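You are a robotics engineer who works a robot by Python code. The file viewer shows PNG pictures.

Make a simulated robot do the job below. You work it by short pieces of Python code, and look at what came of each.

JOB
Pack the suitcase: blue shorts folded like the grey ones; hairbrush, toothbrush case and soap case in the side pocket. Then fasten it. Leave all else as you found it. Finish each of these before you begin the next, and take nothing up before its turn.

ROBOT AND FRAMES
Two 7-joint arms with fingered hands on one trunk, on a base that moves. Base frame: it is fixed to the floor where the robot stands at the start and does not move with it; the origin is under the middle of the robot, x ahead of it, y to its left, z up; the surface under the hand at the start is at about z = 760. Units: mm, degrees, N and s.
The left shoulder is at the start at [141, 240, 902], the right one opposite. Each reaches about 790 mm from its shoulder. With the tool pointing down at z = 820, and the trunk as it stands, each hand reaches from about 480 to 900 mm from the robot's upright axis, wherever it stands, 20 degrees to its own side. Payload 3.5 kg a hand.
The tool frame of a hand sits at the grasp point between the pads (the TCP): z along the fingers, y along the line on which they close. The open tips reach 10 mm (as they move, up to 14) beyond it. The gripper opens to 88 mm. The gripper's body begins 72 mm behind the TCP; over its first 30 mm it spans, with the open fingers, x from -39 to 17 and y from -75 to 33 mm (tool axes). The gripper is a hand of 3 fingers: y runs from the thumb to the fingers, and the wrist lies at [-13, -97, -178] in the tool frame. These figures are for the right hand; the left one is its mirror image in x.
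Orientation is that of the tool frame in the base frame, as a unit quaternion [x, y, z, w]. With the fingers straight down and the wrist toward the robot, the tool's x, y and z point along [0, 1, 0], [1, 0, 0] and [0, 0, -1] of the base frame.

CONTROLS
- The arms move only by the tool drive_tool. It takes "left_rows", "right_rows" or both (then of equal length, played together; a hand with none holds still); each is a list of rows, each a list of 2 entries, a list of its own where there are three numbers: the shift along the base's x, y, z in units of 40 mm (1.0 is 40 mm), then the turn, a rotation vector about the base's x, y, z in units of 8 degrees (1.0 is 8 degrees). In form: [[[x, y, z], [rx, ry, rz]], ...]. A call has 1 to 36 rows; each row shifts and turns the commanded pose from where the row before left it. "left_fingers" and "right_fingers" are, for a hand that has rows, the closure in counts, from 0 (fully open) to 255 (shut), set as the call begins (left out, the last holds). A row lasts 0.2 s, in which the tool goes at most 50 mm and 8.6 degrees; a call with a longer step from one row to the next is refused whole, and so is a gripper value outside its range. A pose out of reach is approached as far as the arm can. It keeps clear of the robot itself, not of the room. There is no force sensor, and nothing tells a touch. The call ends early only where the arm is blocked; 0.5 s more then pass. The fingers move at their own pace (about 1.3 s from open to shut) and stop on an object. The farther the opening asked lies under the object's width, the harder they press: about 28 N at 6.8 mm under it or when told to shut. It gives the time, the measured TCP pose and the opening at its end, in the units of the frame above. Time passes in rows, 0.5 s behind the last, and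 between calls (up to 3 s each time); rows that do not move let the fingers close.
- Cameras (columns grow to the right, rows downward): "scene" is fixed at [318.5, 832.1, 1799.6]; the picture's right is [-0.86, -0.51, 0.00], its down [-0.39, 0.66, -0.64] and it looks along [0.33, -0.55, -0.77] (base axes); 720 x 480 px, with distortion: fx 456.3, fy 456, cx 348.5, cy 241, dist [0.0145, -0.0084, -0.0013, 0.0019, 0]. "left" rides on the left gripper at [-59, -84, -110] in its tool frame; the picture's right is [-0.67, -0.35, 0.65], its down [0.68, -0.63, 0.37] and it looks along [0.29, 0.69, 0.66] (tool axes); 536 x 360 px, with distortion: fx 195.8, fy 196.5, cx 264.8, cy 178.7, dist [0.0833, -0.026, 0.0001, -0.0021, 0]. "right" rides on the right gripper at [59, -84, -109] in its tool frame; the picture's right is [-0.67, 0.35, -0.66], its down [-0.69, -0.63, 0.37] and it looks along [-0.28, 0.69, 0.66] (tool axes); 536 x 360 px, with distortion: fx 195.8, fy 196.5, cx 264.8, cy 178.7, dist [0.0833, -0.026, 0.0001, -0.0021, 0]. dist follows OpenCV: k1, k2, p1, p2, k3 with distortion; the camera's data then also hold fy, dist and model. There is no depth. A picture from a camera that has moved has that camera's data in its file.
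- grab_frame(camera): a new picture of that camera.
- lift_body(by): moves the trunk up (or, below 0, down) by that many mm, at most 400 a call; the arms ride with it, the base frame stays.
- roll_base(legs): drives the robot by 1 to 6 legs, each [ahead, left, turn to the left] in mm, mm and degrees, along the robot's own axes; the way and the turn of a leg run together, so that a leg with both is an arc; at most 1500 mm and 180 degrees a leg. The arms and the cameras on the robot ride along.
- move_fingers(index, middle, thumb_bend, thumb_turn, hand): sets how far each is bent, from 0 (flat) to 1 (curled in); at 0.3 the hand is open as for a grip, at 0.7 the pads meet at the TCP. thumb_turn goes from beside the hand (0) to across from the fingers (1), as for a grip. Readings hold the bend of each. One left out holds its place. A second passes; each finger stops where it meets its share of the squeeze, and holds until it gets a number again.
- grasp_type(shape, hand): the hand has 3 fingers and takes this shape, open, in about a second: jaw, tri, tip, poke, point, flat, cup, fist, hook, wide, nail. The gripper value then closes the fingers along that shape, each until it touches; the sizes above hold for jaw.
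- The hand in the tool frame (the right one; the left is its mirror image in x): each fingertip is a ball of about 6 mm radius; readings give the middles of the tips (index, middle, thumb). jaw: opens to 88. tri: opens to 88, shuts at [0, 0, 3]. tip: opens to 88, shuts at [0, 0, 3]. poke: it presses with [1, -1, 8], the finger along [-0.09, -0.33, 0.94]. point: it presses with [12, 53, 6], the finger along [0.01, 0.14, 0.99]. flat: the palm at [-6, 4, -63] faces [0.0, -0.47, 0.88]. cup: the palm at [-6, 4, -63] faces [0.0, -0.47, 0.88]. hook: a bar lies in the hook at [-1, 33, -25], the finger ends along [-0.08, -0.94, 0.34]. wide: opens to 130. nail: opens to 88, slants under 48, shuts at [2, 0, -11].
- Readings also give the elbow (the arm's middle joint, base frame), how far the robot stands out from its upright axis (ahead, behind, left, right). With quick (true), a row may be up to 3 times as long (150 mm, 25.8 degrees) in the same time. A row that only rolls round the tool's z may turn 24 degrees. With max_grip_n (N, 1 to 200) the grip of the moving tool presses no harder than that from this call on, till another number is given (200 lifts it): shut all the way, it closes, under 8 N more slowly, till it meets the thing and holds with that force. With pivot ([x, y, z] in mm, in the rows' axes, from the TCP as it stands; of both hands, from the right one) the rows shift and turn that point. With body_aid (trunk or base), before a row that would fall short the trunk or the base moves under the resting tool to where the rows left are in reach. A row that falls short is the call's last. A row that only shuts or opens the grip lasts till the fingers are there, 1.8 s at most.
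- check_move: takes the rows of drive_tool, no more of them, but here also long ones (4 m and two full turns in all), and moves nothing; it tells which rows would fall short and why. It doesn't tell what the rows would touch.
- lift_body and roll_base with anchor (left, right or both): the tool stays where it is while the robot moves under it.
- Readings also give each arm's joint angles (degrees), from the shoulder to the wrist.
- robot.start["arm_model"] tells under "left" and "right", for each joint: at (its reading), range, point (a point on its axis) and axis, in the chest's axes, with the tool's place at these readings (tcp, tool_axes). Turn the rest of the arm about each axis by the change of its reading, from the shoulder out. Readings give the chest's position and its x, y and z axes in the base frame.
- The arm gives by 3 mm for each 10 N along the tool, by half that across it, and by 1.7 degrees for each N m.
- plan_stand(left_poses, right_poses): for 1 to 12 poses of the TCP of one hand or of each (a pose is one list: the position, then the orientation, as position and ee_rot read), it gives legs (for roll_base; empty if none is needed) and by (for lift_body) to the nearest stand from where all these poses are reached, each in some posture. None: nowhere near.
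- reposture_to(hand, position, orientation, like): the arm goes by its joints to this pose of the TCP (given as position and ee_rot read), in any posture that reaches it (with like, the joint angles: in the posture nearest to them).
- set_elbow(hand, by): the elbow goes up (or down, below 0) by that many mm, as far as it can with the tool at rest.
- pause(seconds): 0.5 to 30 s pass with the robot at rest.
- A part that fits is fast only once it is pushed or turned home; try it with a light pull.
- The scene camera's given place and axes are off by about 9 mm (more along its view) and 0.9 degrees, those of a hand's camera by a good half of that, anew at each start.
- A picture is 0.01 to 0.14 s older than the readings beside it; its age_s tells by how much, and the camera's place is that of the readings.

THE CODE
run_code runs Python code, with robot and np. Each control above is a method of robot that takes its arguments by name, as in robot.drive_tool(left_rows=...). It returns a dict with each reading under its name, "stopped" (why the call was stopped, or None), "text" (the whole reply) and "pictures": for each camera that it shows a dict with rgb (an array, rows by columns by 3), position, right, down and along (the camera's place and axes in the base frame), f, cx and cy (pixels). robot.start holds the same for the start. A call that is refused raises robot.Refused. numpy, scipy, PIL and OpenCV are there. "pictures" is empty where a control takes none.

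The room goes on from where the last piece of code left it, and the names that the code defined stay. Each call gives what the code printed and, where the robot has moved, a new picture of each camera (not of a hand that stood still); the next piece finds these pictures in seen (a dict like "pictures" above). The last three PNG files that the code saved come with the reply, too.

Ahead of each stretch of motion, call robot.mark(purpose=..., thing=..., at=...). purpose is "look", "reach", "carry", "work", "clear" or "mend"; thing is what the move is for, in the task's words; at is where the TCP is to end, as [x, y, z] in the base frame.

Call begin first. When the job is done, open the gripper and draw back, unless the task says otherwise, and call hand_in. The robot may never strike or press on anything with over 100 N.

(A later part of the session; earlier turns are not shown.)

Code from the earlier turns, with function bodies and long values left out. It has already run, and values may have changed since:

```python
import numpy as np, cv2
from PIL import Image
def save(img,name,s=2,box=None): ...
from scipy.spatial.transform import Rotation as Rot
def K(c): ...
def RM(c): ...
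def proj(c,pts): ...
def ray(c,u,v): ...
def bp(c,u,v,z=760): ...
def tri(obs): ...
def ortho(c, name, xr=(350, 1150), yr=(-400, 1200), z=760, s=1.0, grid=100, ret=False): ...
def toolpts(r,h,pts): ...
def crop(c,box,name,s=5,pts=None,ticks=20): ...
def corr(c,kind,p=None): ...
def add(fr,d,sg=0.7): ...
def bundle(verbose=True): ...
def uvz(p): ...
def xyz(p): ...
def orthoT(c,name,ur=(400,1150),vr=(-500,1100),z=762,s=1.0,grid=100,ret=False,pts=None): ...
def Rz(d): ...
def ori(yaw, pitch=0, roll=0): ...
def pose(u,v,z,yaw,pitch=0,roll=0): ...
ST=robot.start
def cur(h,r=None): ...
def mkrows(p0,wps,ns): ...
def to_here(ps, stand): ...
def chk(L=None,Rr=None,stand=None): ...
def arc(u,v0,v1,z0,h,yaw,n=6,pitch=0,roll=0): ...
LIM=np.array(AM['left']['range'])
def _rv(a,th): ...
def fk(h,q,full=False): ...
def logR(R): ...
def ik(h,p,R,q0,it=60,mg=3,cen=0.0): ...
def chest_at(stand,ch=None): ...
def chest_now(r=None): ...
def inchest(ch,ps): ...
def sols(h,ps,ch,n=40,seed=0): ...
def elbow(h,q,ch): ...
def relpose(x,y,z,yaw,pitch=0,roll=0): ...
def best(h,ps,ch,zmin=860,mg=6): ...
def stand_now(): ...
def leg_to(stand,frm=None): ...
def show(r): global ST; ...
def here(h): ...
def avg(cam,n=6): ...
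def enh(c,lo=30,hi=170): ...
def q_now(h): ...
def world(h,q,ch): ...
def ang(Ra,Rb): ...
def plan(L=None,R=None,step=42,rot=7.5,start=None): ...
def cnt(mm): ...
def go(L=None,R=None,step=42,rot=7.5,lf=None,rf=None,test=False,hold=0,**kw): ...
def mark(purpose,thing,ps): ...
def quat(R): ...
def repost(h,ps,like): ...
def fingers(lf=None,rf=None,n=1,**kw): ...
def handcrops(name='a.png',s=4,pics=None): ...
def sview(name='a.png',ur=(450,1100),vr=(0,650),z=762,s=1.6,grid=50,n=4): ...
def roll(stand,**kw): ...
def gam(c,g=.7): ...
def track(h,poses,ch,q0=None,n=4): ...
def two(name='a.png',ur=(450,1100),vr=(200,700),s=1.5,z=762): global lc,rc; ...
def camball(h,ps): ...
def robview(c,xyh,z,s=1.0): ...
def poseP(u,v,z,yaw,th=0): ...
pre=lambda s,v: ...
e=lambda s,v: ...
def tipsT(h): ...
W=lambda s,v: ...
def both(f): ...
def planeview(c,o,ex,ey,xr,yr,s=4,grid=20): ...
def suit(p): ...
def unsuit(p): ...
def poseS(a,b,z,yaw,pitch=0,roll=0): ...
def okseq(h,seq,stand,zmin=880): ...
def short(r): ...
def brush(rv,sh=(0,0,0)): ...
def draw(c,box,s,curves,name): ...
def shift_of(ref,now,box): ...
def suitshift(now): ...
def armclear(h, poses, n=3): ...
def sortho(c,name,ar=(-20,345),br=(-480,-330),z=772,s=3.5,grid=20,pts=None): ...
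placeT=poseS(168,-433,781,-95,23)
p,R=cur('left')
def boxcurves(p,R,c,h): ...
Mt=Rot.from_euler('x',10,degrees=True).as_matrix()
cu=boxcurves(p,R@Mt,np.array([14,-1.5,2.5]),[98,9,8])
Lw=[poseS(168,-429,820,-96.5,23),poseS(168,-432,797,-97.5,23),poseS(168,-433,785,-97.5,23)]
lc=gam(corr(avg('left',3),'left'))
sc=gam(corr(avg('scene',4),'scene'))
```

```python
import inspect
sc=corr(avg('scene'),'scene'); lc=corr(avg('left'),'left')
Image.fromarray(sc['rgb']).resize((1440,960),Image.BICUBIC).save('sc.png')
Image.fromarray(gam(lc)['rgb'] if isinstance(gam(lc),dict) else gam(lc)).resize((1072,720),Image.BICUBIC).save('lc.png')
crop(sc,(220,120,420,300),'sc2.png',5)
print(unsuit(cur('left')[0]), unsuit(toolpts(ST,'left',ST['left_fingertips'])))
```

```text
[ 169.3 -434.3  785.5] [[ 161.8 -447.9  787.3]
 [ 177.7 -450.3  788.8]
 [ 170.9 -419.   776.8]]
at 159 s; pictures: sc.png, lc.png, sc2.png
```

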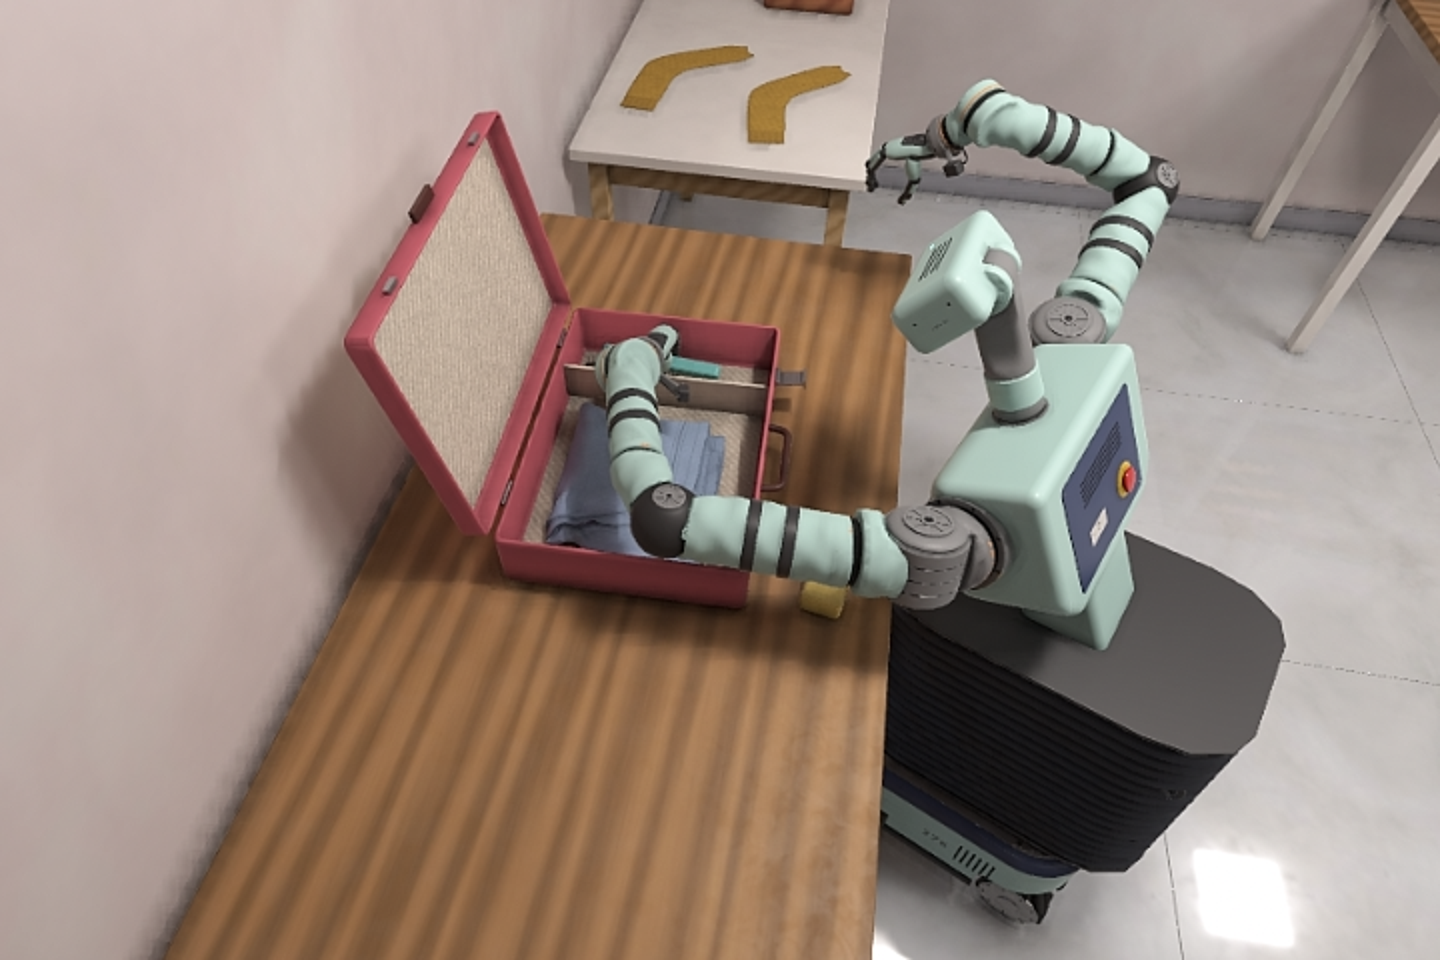

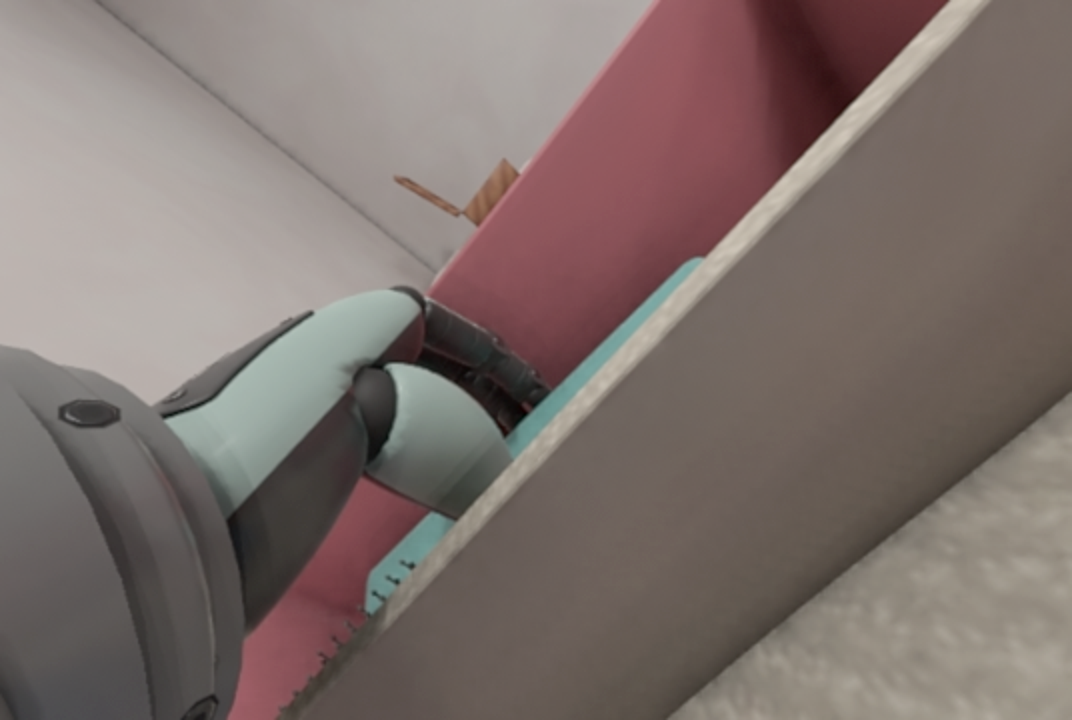

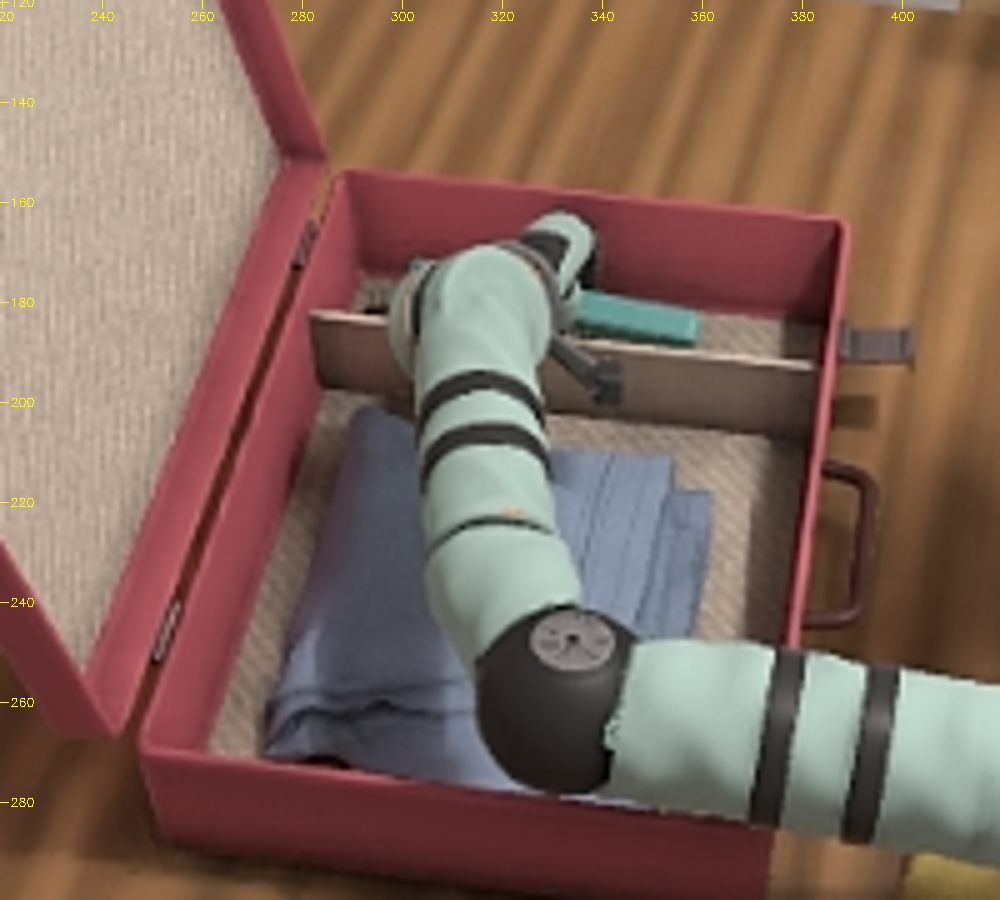

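```python
p=poseS(168,-431.5,780.5,-97.5,23)
armclear('left',[p])
mark('carry','toothbrush case',p)
go(L=[p],step=6)
print(unsuit(cur('left')[0]), unsuit(toolpts(ST,'left',ST['left_fingertips'])))
mark('clear','toothbrush case',p)
fingers(lf=cnt(26),n=2)
print(unsuit(cur('left')[0]), unsuit(toolpts(ST,'left',ST['left_fingertips'])))
sc=corr(avg('scene'),'scene'); lc=corr(avg('left'),'left')
Image.fromarray(gam(lc)['rgb']).resize((1072,720),Image.BICUBIC).save('lc.png')
crop(sc,(270,140,410,220),'sc2.png',7)
```

```text
left arm axis to suitcase 54, to table 144 (radius ~55) end q [108.2  56.9 -75.8  80.6 139.9 -39.6 -33.6] elbow [722.8  19.  923. ]
stopped: None t 159.4 stand [ 166.4 -127.8  -25. ]
left uvz [ 808.2 -403.1  784.4] open 14.6 q [109.1  57.1 -76.   80.9 139.5 -39.8 -32.6] elbow [724.1  20.2 927.1]
right uvz [ 498.6 -685.7  954.9] open 40.7 q [112.6 117.6 -54.6 118.3 121.5 -83.1  56.1] elbow [ 114.3 -674.7 1016. ]
left err uvz [ 1.3 -1.5  3.9] deg 0.2 tips [ -5.6  14.    4.   10.5  14.8   2.7   1.7 -18.4   1.7]
[ 169.3 -433.   784.4] [[ 161.8 -446.6  786.1]
 [ 177.7 -449.   787.7]
 [ 173.1 -417.1  775.7]]
stopped: None t 161.1 stand [ 166.3 -127.8  -24.9]
left uvz [ 808.8 -401.7  786.4] open 33.6 q [109.3  57.3 -76.3  81.  139.4 -39.8 -32.2] elbow [724.2  22.  929. ]
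right uvz [ 499.8 -685.4  955.1] open 40.7 q [112.6 117.5 -54.6 118.1 121.5 -83.2  56.1] elbow [ 112.3 -676.1 1016.1]
left tips [ -4.8  20.9   2.6  10.8  17.9   1.6   2.  -22.    1.1] bend [0.57, 0.6, 0.53, 1.0]
right tips [  5.   26.6   2.4  -8.5  25.7   3.7  -0.6 -26.7   3.7] bend [0.52, 0.52, 0.52, 1.0]
[ 169.9 -431.7  786.4] [[ 162.6 -451.2  792. ]
 [ 178.4 -450.   791.8]
 [ 174.5 -412.2  776.9]]
at 161 s; pictures: scene, left, lc.png, sc2.png
```

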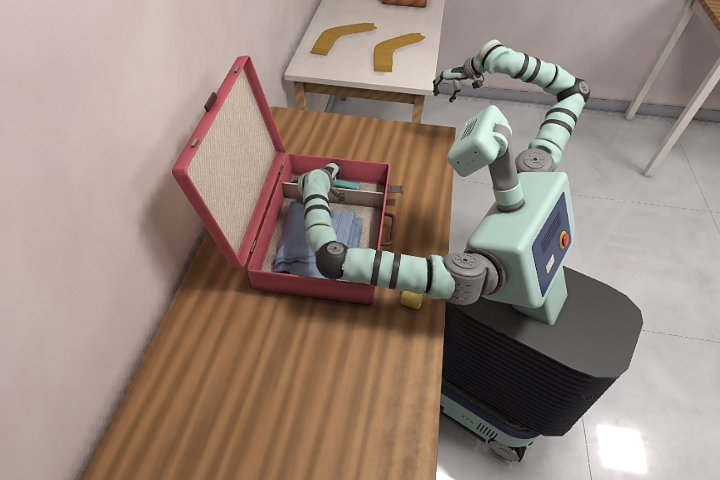

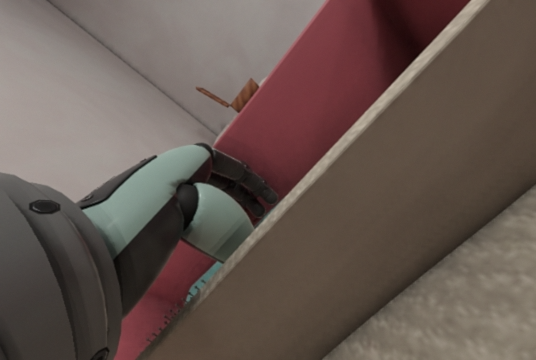

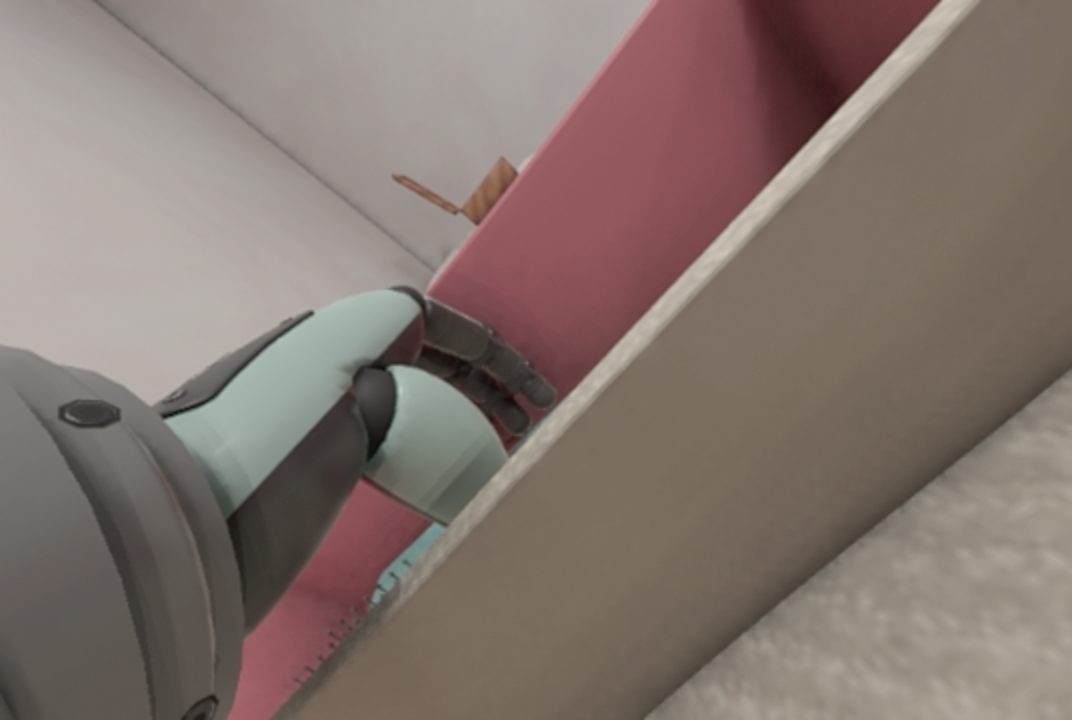

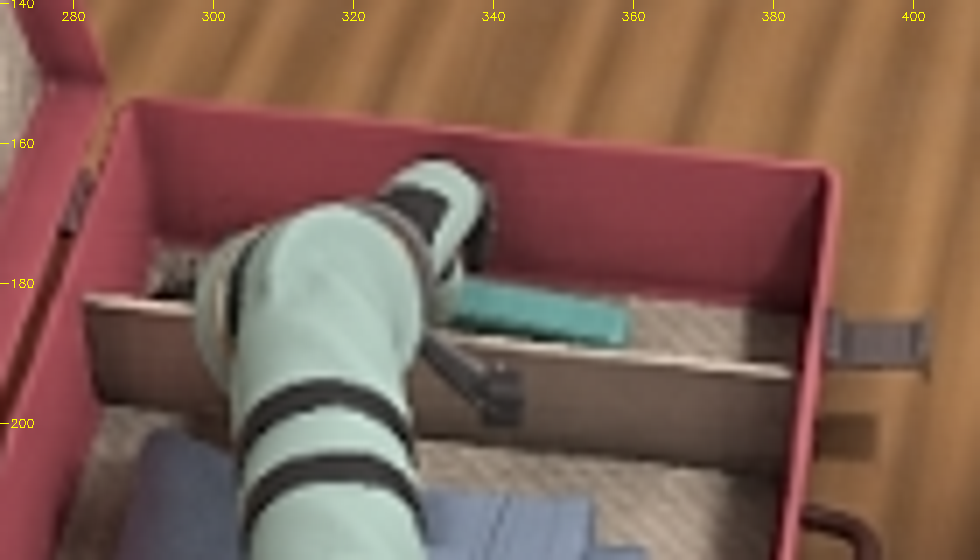

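```python
p1=poseS(169,-430,815,-97.5,23); p2=poseS(169,-420,870,-97.5,23); p3=poseS(150,-390,930,-90,20)
armclear('left',[p1,p2,p3])
mark('clear','toothbrush case',p3)
go(L=[p1,p2,p3],step=[15,25,35])
sc=corr(avg('scene'),'scene'); lc=corr(avg('left'),'left')
Image.fromarray(gam(lc)['rgb']).resize((1072,720),Image.BICUBIC).save('lc.png')
crop(sc,(270,140,410,220),'sc2.png',7)
sortho(gam(lc),'so.png',z=775)
suitshift(avg('scene'))
```

```text
left arm axis to suitcase 66, to table 155 (radius ~55) end q [129.9  68.4 -82.8  90.  137.7 -47.4  -6.8] elbow [ 698.9   59.2 1024.4]
stopped: None t 163.2 stand [ 166.4 -127.8  -25. ]
left uvz [ 788.3 -362.7  927.2] open 24.9 q [129.8  68.4 -82.6  90.4 136.8 -47.   -6.2] elbow [ 699.    60.1 1026.3]
right uvz [ 498.8 -685.6  955.3] open 40.7 q [112.4 117.6 -55.  118.4 121.1 -82.5  55.9] elbow [ 113.3 -675.1 1016.3]
left err uvz [ 0.8 -1.9 -2.8] deg 0.3 tips [ -5.5  18.7   3.6   9.2  18.7   2.7  -0.1 -20.5   3.1]
FL (1.625, 0.25, 0.86) [-4.1  0.   0. ]
BL (1.25, 1.0, 0.97) [-4.1  2.5  0. ]
FRt (0.375, 0.0, 0.99) [-1.2 -0.2 -0. ]
BR (0.25, 0.25, 0.96) [-1.1  1.   0. ]
at 163 s; pictures: scene, left, lc.png, sc2.png, so.png
```

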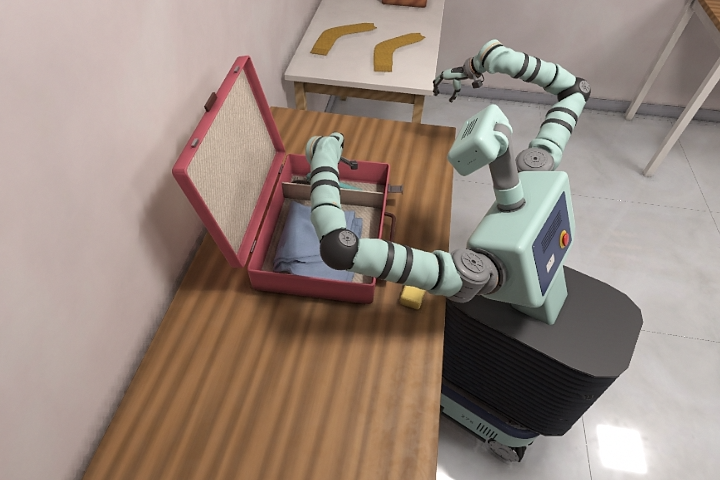

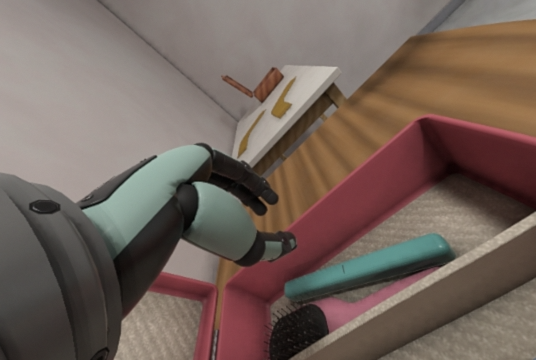

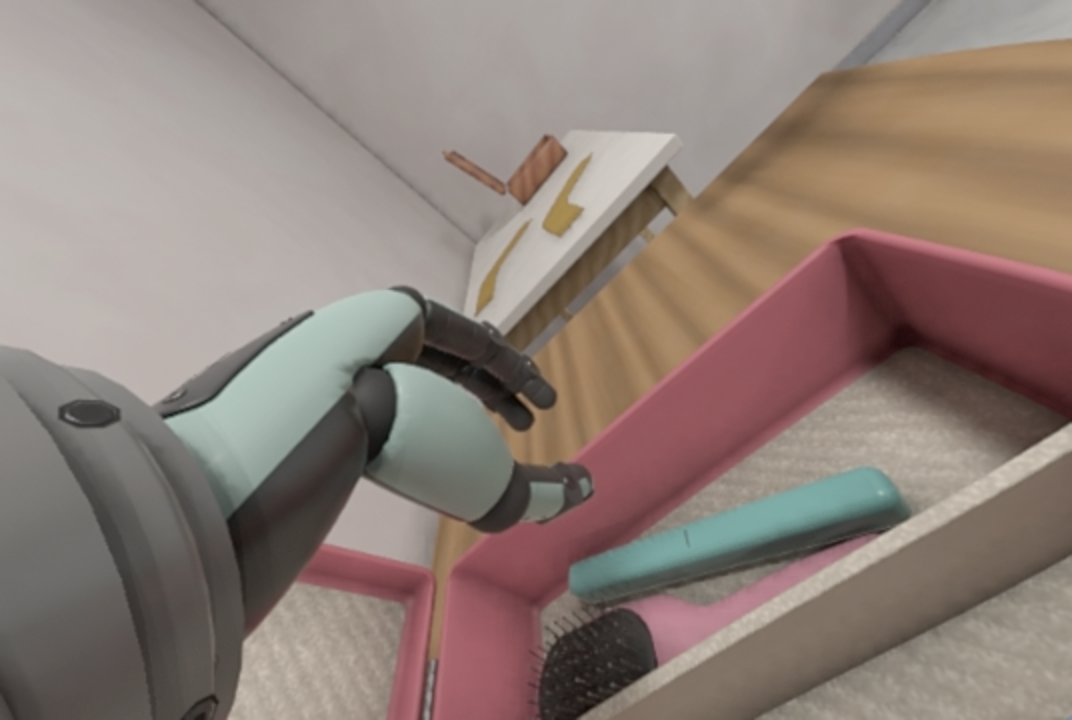

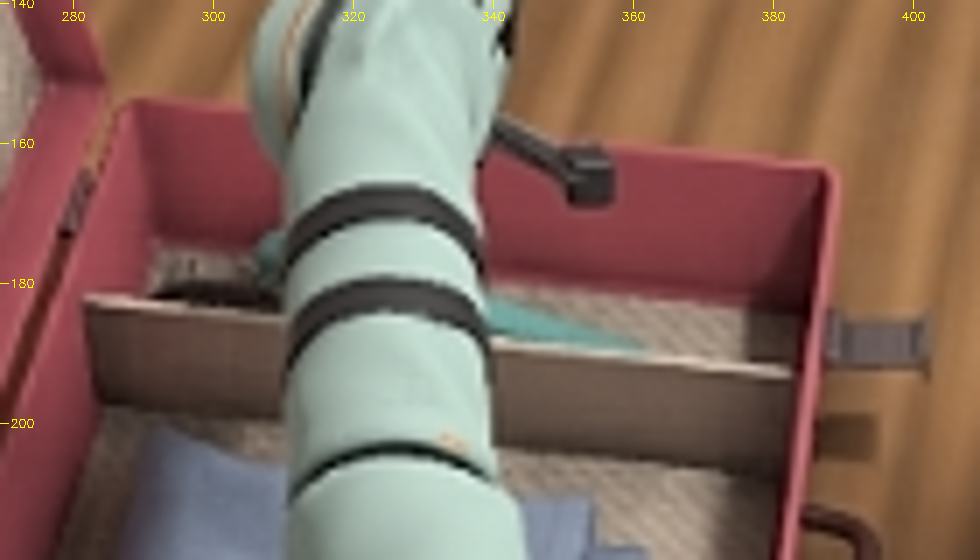

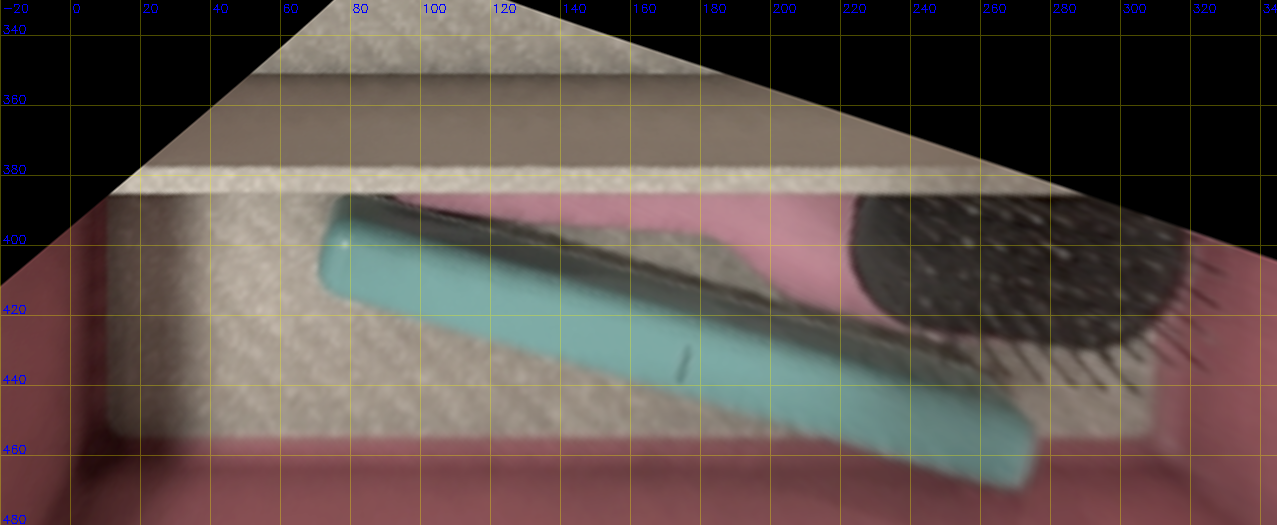

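```python
LC_POCKET=lc
print('cam',unsuit(lc['position']))
sortho(gam(lc),'so.png',ar=(-20,160),br=(-480,-350),z=784,s=6,grid=10)
orthoT(sc,'soap.png',ur=(440,620),vr=(-110,90),z=788,s=4,grid=20)
pk=pose(521,-18,782,-11); up=pose(521,-18,900,-11); ov=poseS(50,-415,900,0); pl=poseS(50,-415,790,0)
for st in [(-21,-360,0),(-20,-300,0),(-60,-300,-10),(-100,-270,-25),(-40,-330,-5)]:
    print(st); short(chk(L=[up,pk,up,ov,pl],stand=st))
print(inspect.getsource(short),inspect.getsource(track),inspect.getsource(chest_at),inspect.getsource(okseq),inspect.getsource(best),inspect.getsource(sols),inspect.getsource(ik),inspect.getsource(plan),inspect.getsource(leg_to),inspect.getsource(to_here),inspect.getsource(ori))
```

```text
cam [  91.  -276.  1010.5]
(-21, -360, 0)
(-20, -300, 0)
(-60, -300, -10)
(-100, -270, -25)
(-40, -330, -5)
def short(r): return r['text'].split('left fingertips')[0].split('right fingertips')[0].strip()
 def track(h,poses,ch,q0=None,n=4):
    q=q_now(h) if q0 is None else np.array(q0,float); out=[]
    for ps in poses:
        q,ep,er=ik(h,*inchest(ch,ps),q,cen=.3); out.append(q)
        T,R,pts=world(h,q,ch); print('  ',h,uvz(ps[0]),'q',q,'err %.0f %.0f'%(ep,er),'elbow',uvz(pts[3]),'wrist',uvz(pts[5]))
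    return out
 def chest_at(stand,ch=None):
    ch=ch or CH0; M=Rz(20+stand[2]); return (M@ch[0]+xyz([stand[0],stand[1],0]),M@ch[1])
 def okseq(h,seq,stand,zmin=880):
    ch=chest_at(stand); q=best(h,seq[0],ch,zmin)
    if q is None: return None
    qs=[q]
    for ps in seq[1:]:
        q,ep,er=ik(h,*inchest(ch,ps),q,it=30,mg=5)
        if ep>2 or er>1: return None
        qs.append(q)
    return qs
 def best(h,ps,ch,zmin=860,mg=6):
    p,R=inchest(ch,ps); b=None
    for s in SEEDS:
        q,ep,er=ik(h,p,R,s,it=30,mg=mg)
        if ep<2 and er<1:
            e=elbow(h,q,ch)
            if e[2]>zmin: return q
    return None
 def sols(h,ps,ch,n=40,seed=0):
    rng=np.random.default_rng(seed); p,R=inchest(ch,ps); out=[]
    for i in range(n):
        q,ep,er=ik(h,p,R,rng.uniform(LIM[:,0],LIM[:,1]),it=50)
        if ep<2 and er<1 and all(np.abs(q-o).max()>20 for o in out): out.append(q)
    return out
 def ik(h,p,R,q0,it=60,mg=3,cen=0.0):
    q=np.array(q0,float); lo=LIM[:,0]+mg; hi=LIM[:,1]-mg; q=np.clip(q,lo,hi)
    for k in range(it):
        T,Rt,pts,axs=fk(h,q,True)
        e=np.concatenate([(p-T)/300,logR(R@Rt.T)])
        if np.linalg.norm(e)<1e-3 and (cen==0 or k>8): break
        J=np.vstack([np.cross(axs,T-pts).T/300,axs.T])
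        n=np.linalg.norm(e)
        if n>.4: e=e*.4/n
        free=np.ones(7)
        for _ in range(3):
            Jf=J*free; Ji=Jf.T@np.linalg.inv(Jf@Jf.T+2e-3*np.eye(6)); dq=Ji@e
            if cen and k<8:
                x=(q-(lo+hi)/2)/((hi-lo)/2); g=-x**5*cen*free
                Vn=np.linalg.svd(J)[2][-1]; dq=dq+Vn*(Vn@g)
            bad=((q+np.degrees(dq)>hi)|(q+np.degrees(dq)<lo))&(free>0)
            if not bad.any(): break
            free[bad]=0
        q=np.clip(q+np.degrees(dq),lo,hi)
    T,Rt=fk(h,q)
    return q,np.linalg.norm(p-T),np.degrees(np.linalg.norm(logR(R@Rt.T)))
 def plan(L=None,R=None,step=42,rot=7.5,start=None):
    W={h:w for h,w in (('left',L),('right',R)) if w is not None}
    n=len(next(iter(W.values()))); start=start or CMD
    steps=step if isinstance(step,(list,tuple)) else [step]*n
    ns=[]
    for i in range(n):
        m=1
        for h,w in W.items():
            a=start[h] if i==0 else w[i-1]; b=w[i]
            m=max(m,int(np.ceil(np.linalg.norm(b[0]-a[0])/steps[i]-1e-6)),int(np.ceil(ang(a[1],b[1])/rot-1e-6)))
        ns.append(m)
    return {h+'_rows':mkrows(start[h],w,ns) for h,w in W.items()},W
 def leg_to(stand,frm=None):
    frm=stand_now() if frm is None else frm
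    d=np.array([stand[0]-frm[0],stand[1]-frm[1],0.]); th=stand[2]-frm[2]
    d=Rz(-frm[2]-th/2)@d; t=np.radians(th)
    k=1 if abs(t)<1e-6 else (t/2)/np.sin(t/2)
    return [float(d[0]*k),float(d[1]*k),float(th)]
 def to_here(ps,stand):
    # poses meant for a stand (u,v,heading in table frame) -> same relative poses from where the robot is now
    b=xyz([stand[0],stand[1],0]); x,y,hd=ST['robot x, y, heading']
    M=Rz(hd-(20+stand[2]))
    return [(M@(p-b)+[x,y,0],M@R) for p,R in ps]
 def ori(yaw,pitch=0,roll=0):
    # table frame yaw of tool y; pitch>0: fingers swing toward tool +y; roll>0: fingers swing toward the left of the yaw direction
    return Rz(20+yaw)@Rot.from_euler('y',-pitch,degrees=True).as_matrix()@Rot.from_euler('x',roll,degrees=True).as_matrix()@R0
at 163 s; pictures: scene, so.png, soap.png
```

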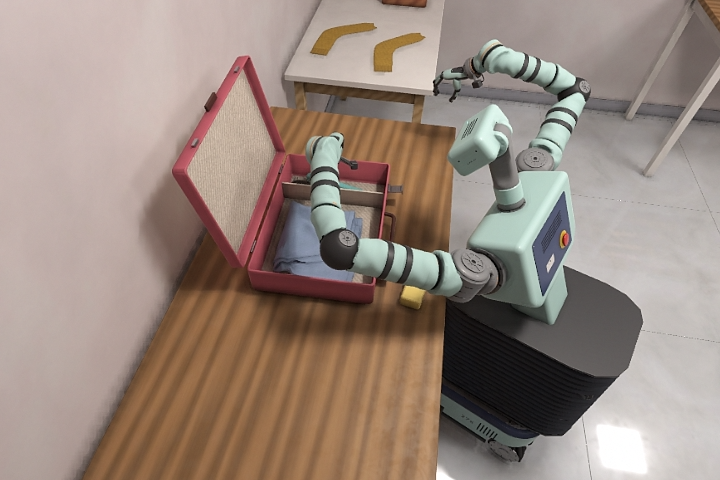

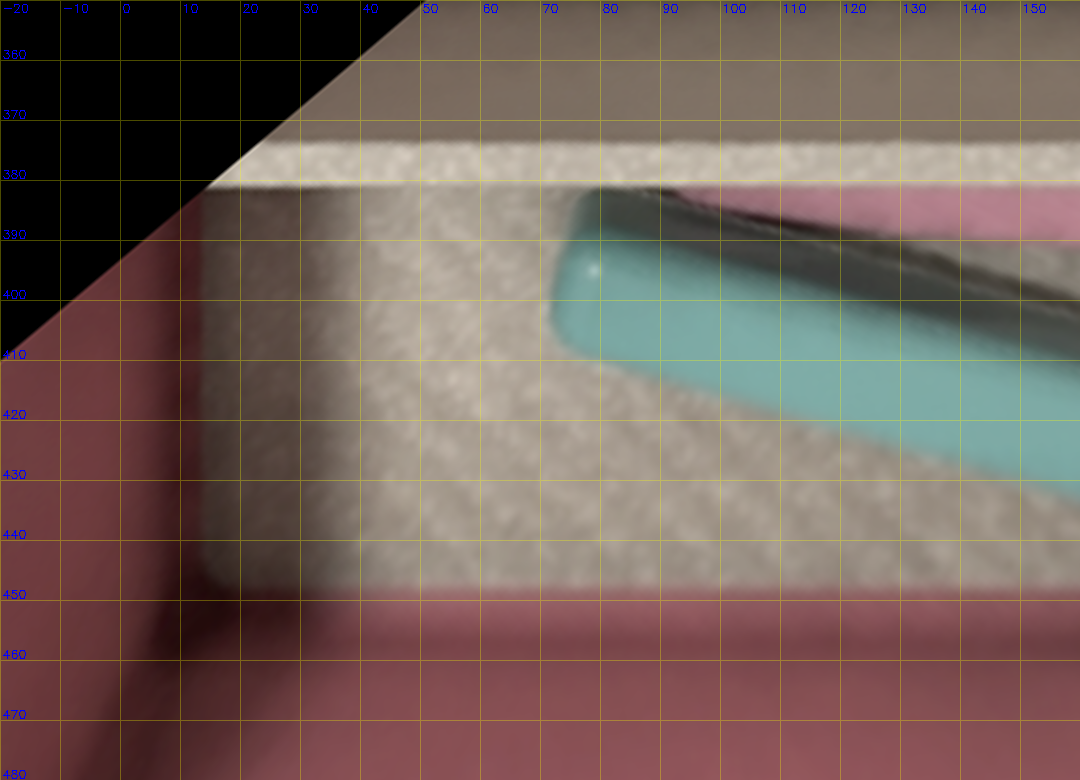

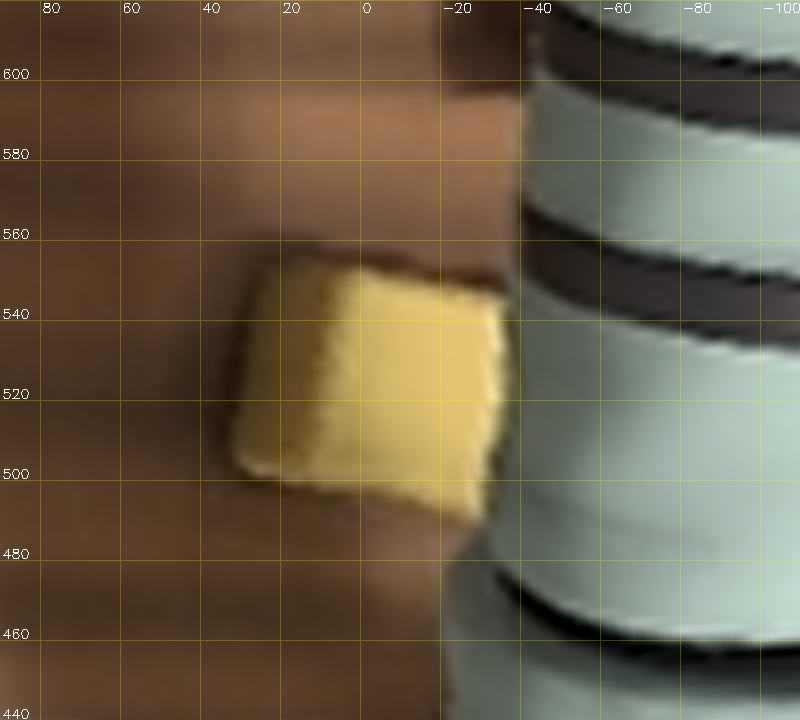

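```python
for st in [(-21,-360,0),(-20,-300,0),(-60,-300,-10),(-100,-270,-25),(-40,-330,-5)]:
    print(st,short(chk(L=[up,pk,up,ov,pl],stand=st)))
    track('left',to_here([up,pk,up,ov,pl],st),chest_now())
print(robot.start['text'][:3000])
print(ST['text'])
```

```text
(-21, -360, 0) every row is in reach
   left [802.2 -46.9 900. ] q [129.4 112.7 -80.6 118.8 120.3 -80.6  49.9] err 0 0 elbow [ 575.1  251.5 1009.1] wrist [ 731.2   20.3 1077.7]
   left [802.2 -46.9 782. ] q [109.1 114.  -83.1 126.7  97.3 -55.8  49.9] err 0 0 elbow [ 572.   255.6 1002.4] wrist [731.2  20.3 959.7]
   left [802.2 -46.9 900. ] q [114.9 112.9 -66.1 118.5 121.3 -79.8  49.5] err 0 0 elbow [ 573.8  251.3 1011.4] wrist [ 731.2   20.3 1077.7]
   left [ 797.1 -453.9  900. ] q [ 129.2   31.1  -67.9   63.8   99.1 -105.8   95.2] err 0 0 elbow [ 676.5 -129.3 1002.3] wrist [ 712.9 -404.1 1077.8]
   left [ 797.1 -453.9  790. ] q [117.7  31.3 -70.4  72.2  87.2 -98.2  99.5] err 0 0 elbow [ 692.8 -118.9  940.1] wrist [ 712.9 -404.1  967.8]
(-20, -300, 0) every row is in reach
   left [ 775.9 -100.9  900. ] q [132.9 105.7 -81.2 123.8 117.1 -83.3  64. ] err 0 0 elbow [ 602.2  228.  1018.5] wrist [ 704.9  -33.6 1077.7]
   left [ 775.9 -100.9  782. ] q [110.7 106.3 -80.8 132.   91.6 -63.4  67.6] err 0 0 elbow [605.4 233.  998.3] wrist [704.9 -33.6 959.8]
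   left [ 775.9 -100.9  900. ] q [118.4 105.3 -65.4 123.5 118.  -85.   64.7] err 0 0 elbow [ 605.4  227.8 1012.2] wrist [ 704.9  -33.6 1077.8]
   left [ 770.8 -507.8  900. ] q [ 132.7   18.8  -67.9   48.8   96.8 -104.    92.2] err 0 0 elbow [ 638.  -184.8 1003.6] wrist [ 686.6 -458.  1077.8]
   left [ 770.8 -507.8  790. ] q [120.7  19.6 -70.1  59.   85.7 -97.4  98. ] err 0 0 elbow [ 660.3 -173.3  940. ] wrist [ 686.6 -458.   967.8]
(-60, -300, -10) every row is in reach
   left [800.6  -5.8 900. ] q [129.3 118.6 -80.2 120.8 118.5 -84.5  57.4] err 0 0 elbow [ 549.8  267.9 1003.1] wrist [ 719.    48.1 1077.7]
   left [800.6  -5.8 782. ] q [109.6 120.2 -85.2 128.9  94.3 -57.6  57.7] err 0 0 elbow [ 542.9  270.4 1005.5] wrist [719.   48.1 959.7]
   left [800.6  -5.8 900. ] q [113.7 119.2 -65.9 120.5 119.7 -81.4  56. ] err 0 0 elbow [ 544.6  267.  1013.1] wrist [ 719.    48.1 1077.7]
   left [ 866.3 -407.5  900. ] q [ 126.5   34.1  -65.    56.9   95.4 -108.    94.1] err 0 0 elbow [ 687.  -113.   992.9] wrist [ 774.7 -373.  1077.8]
   left [ 866.3 -407.5  790. ] q [115.1  35.1 -67.6  66.1  85.3 -99.5  98.6] err 0 0 elbow [702.2 -97.3 933.2] wrist [ 774.7 -373.   967.8]
(-100, -270, -25) every row is in reach
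   left [787.4 124.2 900. ] q [125.9 136.3 -79.2 118.7 120.3 -87.1  52.2] err 0 0 elbow [463.9 299.7 986.3] wrist [ 694.6  155.1 1077.7]
   left [787.4 124.2 782. ] q [111.2 138.8 -92.9 126.8  97.6 -54.8  48.7] err 0 0 elbow [ 448.9  296.9 1004.8] wrist [694.6 155.1 959.7]
   left [787.4 124.2 900. ] q [114.3 137.6 -72.2 118.5 121.6 -80.2  48.9] err 0 0 elbow [ 453.4  295.1 1009.1] wrist [ 694.6  155.1 1077.7]
   left [ 954.8 -246.8  900. ] q [ 118.7   53.6  -60.1   64.9   95.  -113.2   96.5] err 0 0 elbow [715.2  -7.9 979.3] wrist [ 857.5 -237.2 1077.8]
   left [ 954.8 -246.8  790. ] q [ 107.5   55.2  -63.3   73.4   86.  -101.5   99.8] err 0 0 elbow [721.3  12.6 928.1] wrist [ 857.5 -237.2  967.8]
(-40, -330, -5) every row is in reach
   left [800.3 -26.5 900. ] q [129.5 115.8 -80.5 120.2 119.4 -82.6  53.9] err 0 0 elbow [ 561.9  260.5 1006. ] wrist [ 723.7   34.3 1077.7]
   left [800.3 -26.5 782. ] q [109.4 117.3 -84.2 128.2  95.6 -56.7  54.1] err 0 0 elbow [ 556.8  263.8 1004.3] wrist [723.7  34.3 959.7]
   left [800.3 -26.5 900. ] q [114.3 116.2 -65.9 119.9 120.5 -80.6  53. ] err 0 0 elbow [ 558.6  260.1 1012.2] wrist [ 723.7   34.3 1077.7]
   left [ 830.7 -432.4  900. ] q [ 127.8   32.6  -66.6   60.8   97.5 -107.3   95.1] err 0 0 elbow [ 682.1 -121.   997.4] wrist [ 742.5 -390.1 1077.8]
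   left [ 830.7 -432.4  790. ] q [116.5  33.2 -69.1  69.5  86.4 -99.1  99.5] err 0 0 elbow [ 697.8 -108.   936.8] wrist [ 742.5 -390.1  967.8]
t: 0.0
left_position: [405.8, 388.3, 992.8]
left_ee_rot: [0.707, 0.707, 0.0, 0.0]
left_opening: 88.0
left_shape: jaw
left_bend: [0.3, 0.3, 0.3, 0.97]
left_fingertips: [[-4.4, 48.7, 2.2], [8.5, 49.8, 3.0], [0.4, -50.5, 0.6]]
left_joint angles: [-14.7, 96.7, 99.4, 117.2, 153.3, -132.9, 84.2]
left_elbow: [160.1, 533.9, 962.3]
right_position: [555.1, -74.7, 959.5]
right_ee_rot: [0.707, 0.707, -0.001, -0.001]
right_opening: 87.6
right_shape: jaw
right_bend: [0.3, 0.3, 0.3, 0.97]
right_fingertips: [[4.3, 48.6, 2.4], [-8.4, 50.7, 3.2], [0.7, -50.1, 1.2]]
right_joint angles: [154.3, 64.6, -87.2, 110.3, -119.4, 103.2, -133.8]
right_elbow: [372.4, -365.2, 1106.9]
trunk travel left (down, up): [-25.0, 430.0]
robot x, y, heading: [-2.4, 1.0, -0.2]
stands out: [619.0, 249.0, 603.0, 422.0]
chest position: [114.1, 0.7, 914.9]
chest axes: [[0.8842, -0.0005, -0.467], [0.0, 1.0, -0.0011], [0.467, 0.001, 0.8842]]
t: 163.2
left_position: [864.8, -71.2, 927.2]
left_ee_rot: [0.966, 0.188, 0.033, 0.172]
left_opening: 24.9
left_shape: jaw
left_bend: [0.58, 0.58, 0.59, 1.0]
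left_fingertips: [[-5.5, 18.7, 3.6], [9.2, 18.7, 2.7], [-0.1, -20.5, 3.1]]
left_joint angles: [129.8, 68.4, -82.6, 90.4, 136.8, -47.0, -6.2]
left_elbow: [636.3, 295.6, 1026.3]
right_position: [703.2, -473.7, 955.3]
right_ee_rot: [0.714, 0.697, 0.048, 0.048]
right_opening: 40.7
right_shape: jaw
right_bend: [0.52, 0.52, 0.52, 1.0]
right_fingertips: [[5.0, 26.6, 2.4], [-8.5, 25.7, 3.7], [-0.6, -26.7, 3.7]]
right_joint angles: [112.4, 117.6, -55.0, 118.4, 121.1, -82.5, 55.9]
right_elbow: [337.4, -595.6, 1016.3]
left joints allow a turn about the tool's z of: [70.0, -150.0]
trunk travel left (down, up): [-28.0, 427.0]
robot x, y, heading: [200.1, -63.2, -5.0]
stands out: [698.0, 249.0, 466.0, 592.0]
chest position: [311.0, -73.9, 920.1]
chest axes: [[0.8845, -0.0779, -0.46], [0.0882, 0.9961, 0.0008], [0.4581, -0.0413, 0.8879]]
at 163 s; pictures: scene
```

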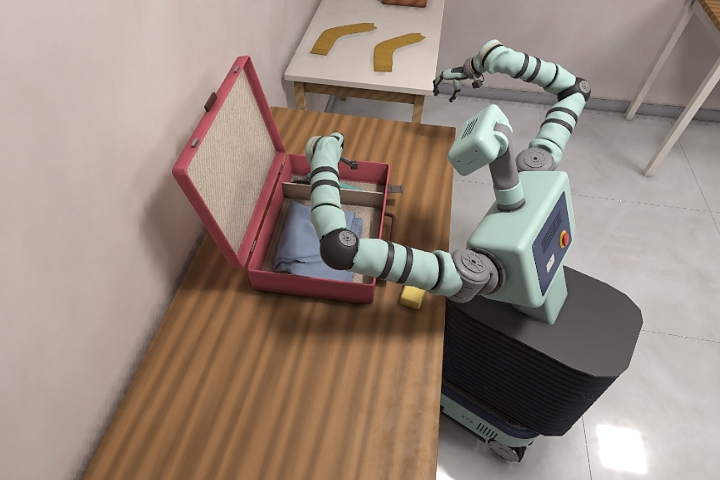

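```python
print(LIM.T)
pre=pose(512,-18,865,-11)
mark('reach','soap case',pre)
roll((-21,-345,0))
mid=pose(560,-120,915,-25,6)
armclear('left',[mid,pre])
go(L=[mid,pre],step=45,lf=cnt(76))
sc=corr(avg('scene'),'scene'); lc=corr(avg('left'),'left')
Image.fromarray(gam(lc)['rgb']).resize((1072,720),Image.BICUBIC).save('lc.png')
orthoT(gam(lc),'soap.png',ur=(440,620),vr=(-110,90),z=788,s=4,grid=20)
orthoT(sc,'soap2.png',ur=(440,620),vr=(-110,90),z=788,s=4,grid=20)
print(uvz(lc['position']))
```

```text
[[ -66.  -23. -147.    2. -164. -164. -172.]
 [ 170.  147.  147.  144.  164.  164.  172.]]
stopped: None t 165.6 stand [ -22.4 -341.3   -0.8]
left uvz [ 640.3 -298.1  928. ] open 24.9 q [129.8  68.4 -82.5  90.6 136.9 -47.1  -6.2] elbow [ 383.9   51.6 1024. ]
right uvz [ 510.3 -712.9  955.7] open 40.7 q [112.4 117.7 -55.  118.5 121.1 -82.6  55.9] elbow [ 151.4 -863.  1014.8]
left arm axis to suitcase 236, to table 279 (radius ~55) end q [ 152.2  114.5 -108.3  125.2  111.7  -76.9   54.3] elbow [187.  175.9 997.9]
stopped: None t 168.5 stand [ -22.2 -341.2   -0.8]
left uvz [509.6 -18.9 864.4] open 77.0 q [145.  115.6 -99.9 126.9 112.6 -77.2  55. ] elbow [182.  179.5 995.5]
right uvz [ 510.2 -711.   955.3] open 40.7 q [112.4 117.5 -54.9 118.3 121.1 -82.7  56. ] elbow [ 153.2 -861.9 1016.8]
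left err uvz [-2.4 -0.9 -0.6] deg 0.2 tips [ -4.4  43.4   3.    8.6  44.4   4.5  -0.3 -44.    3.2]
[418.3 -61.6 981.9]
at 169 s; pictures: scene, right, left, lc.png, soap.png, soap2.png
```

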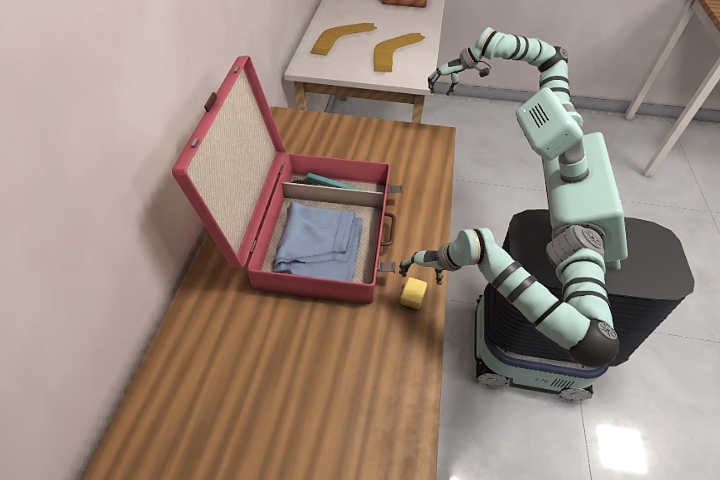

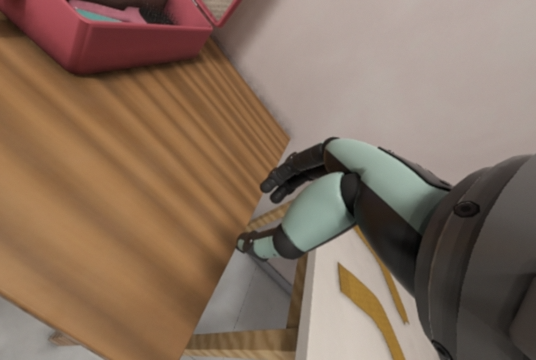

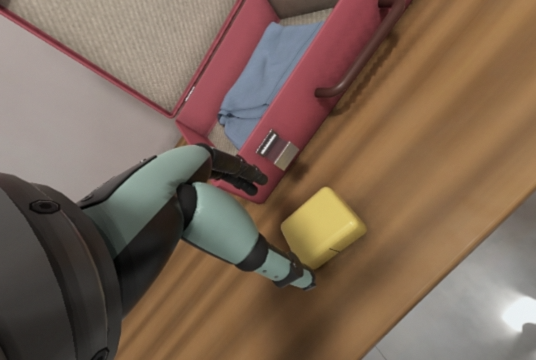

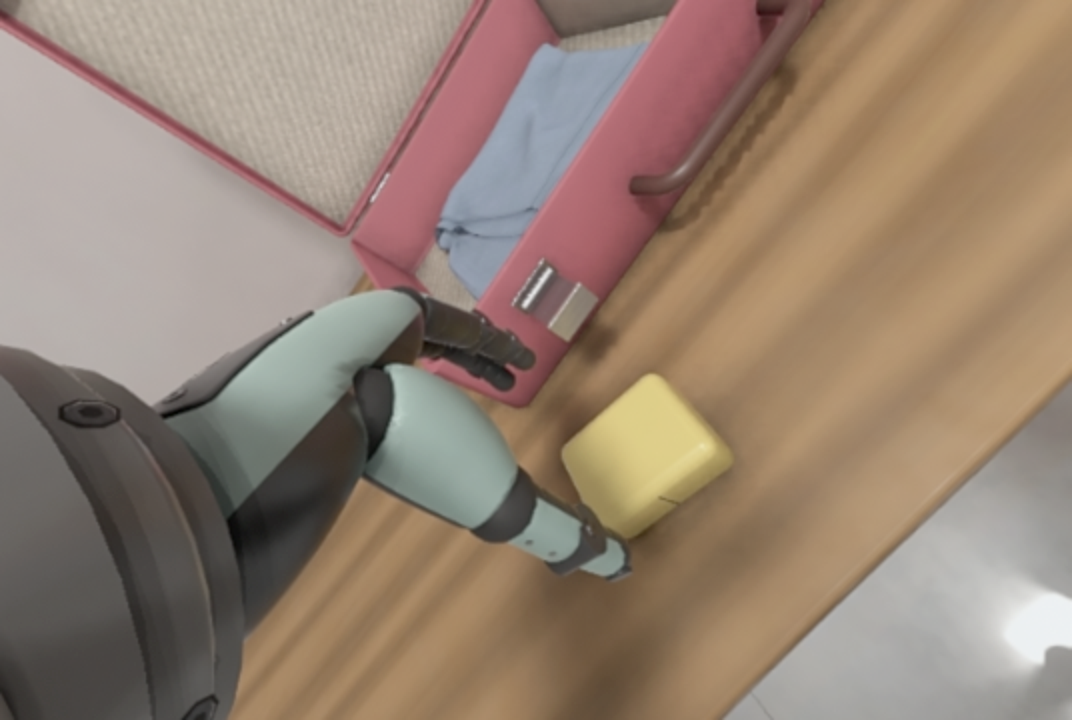

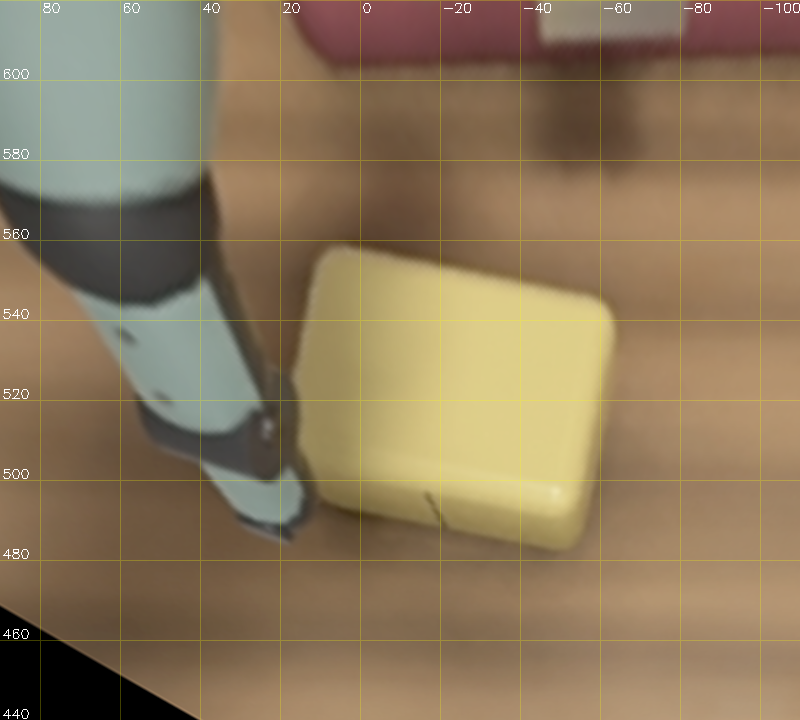

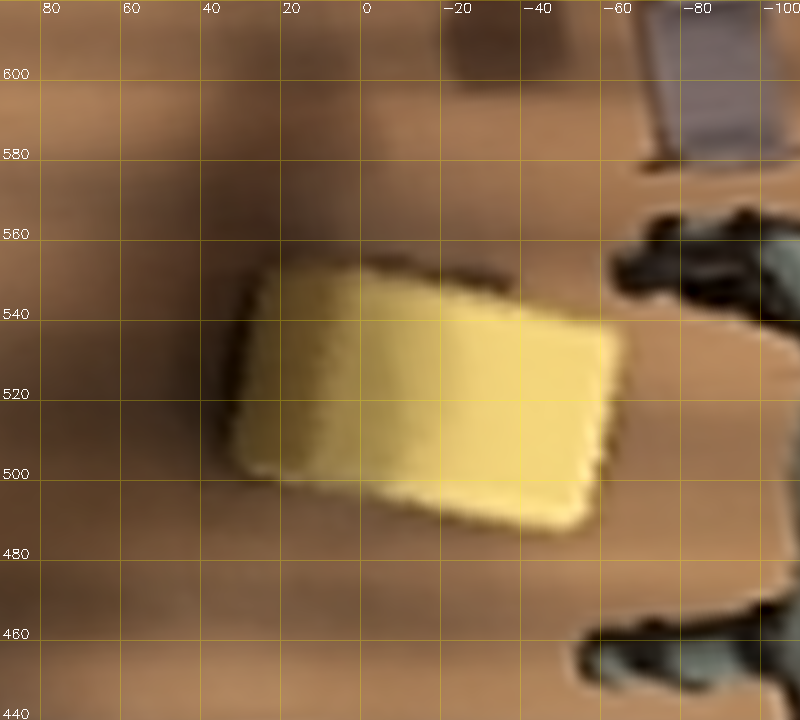

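```python
p,R=cur('left')
planeview(gam(sc),p,R[:,1],R[:,2],(-110,90),(-130,30),s=5,grid=10)
Image.fromarray(planeview(gam(sc),p,R[:,1],R[:,2],(-110,90),(-130,30),s=5,grid=10)).save('hand.png')
crop(gam(lc),(240,110,320,190),'latch.png',10,ticks=10)
crop(gam(sc),(370,250,410,285),'latch2.png',20,ticks=5)
```

```text
at 169 s; pictures: hand.png, latch.png, latch2.png
```

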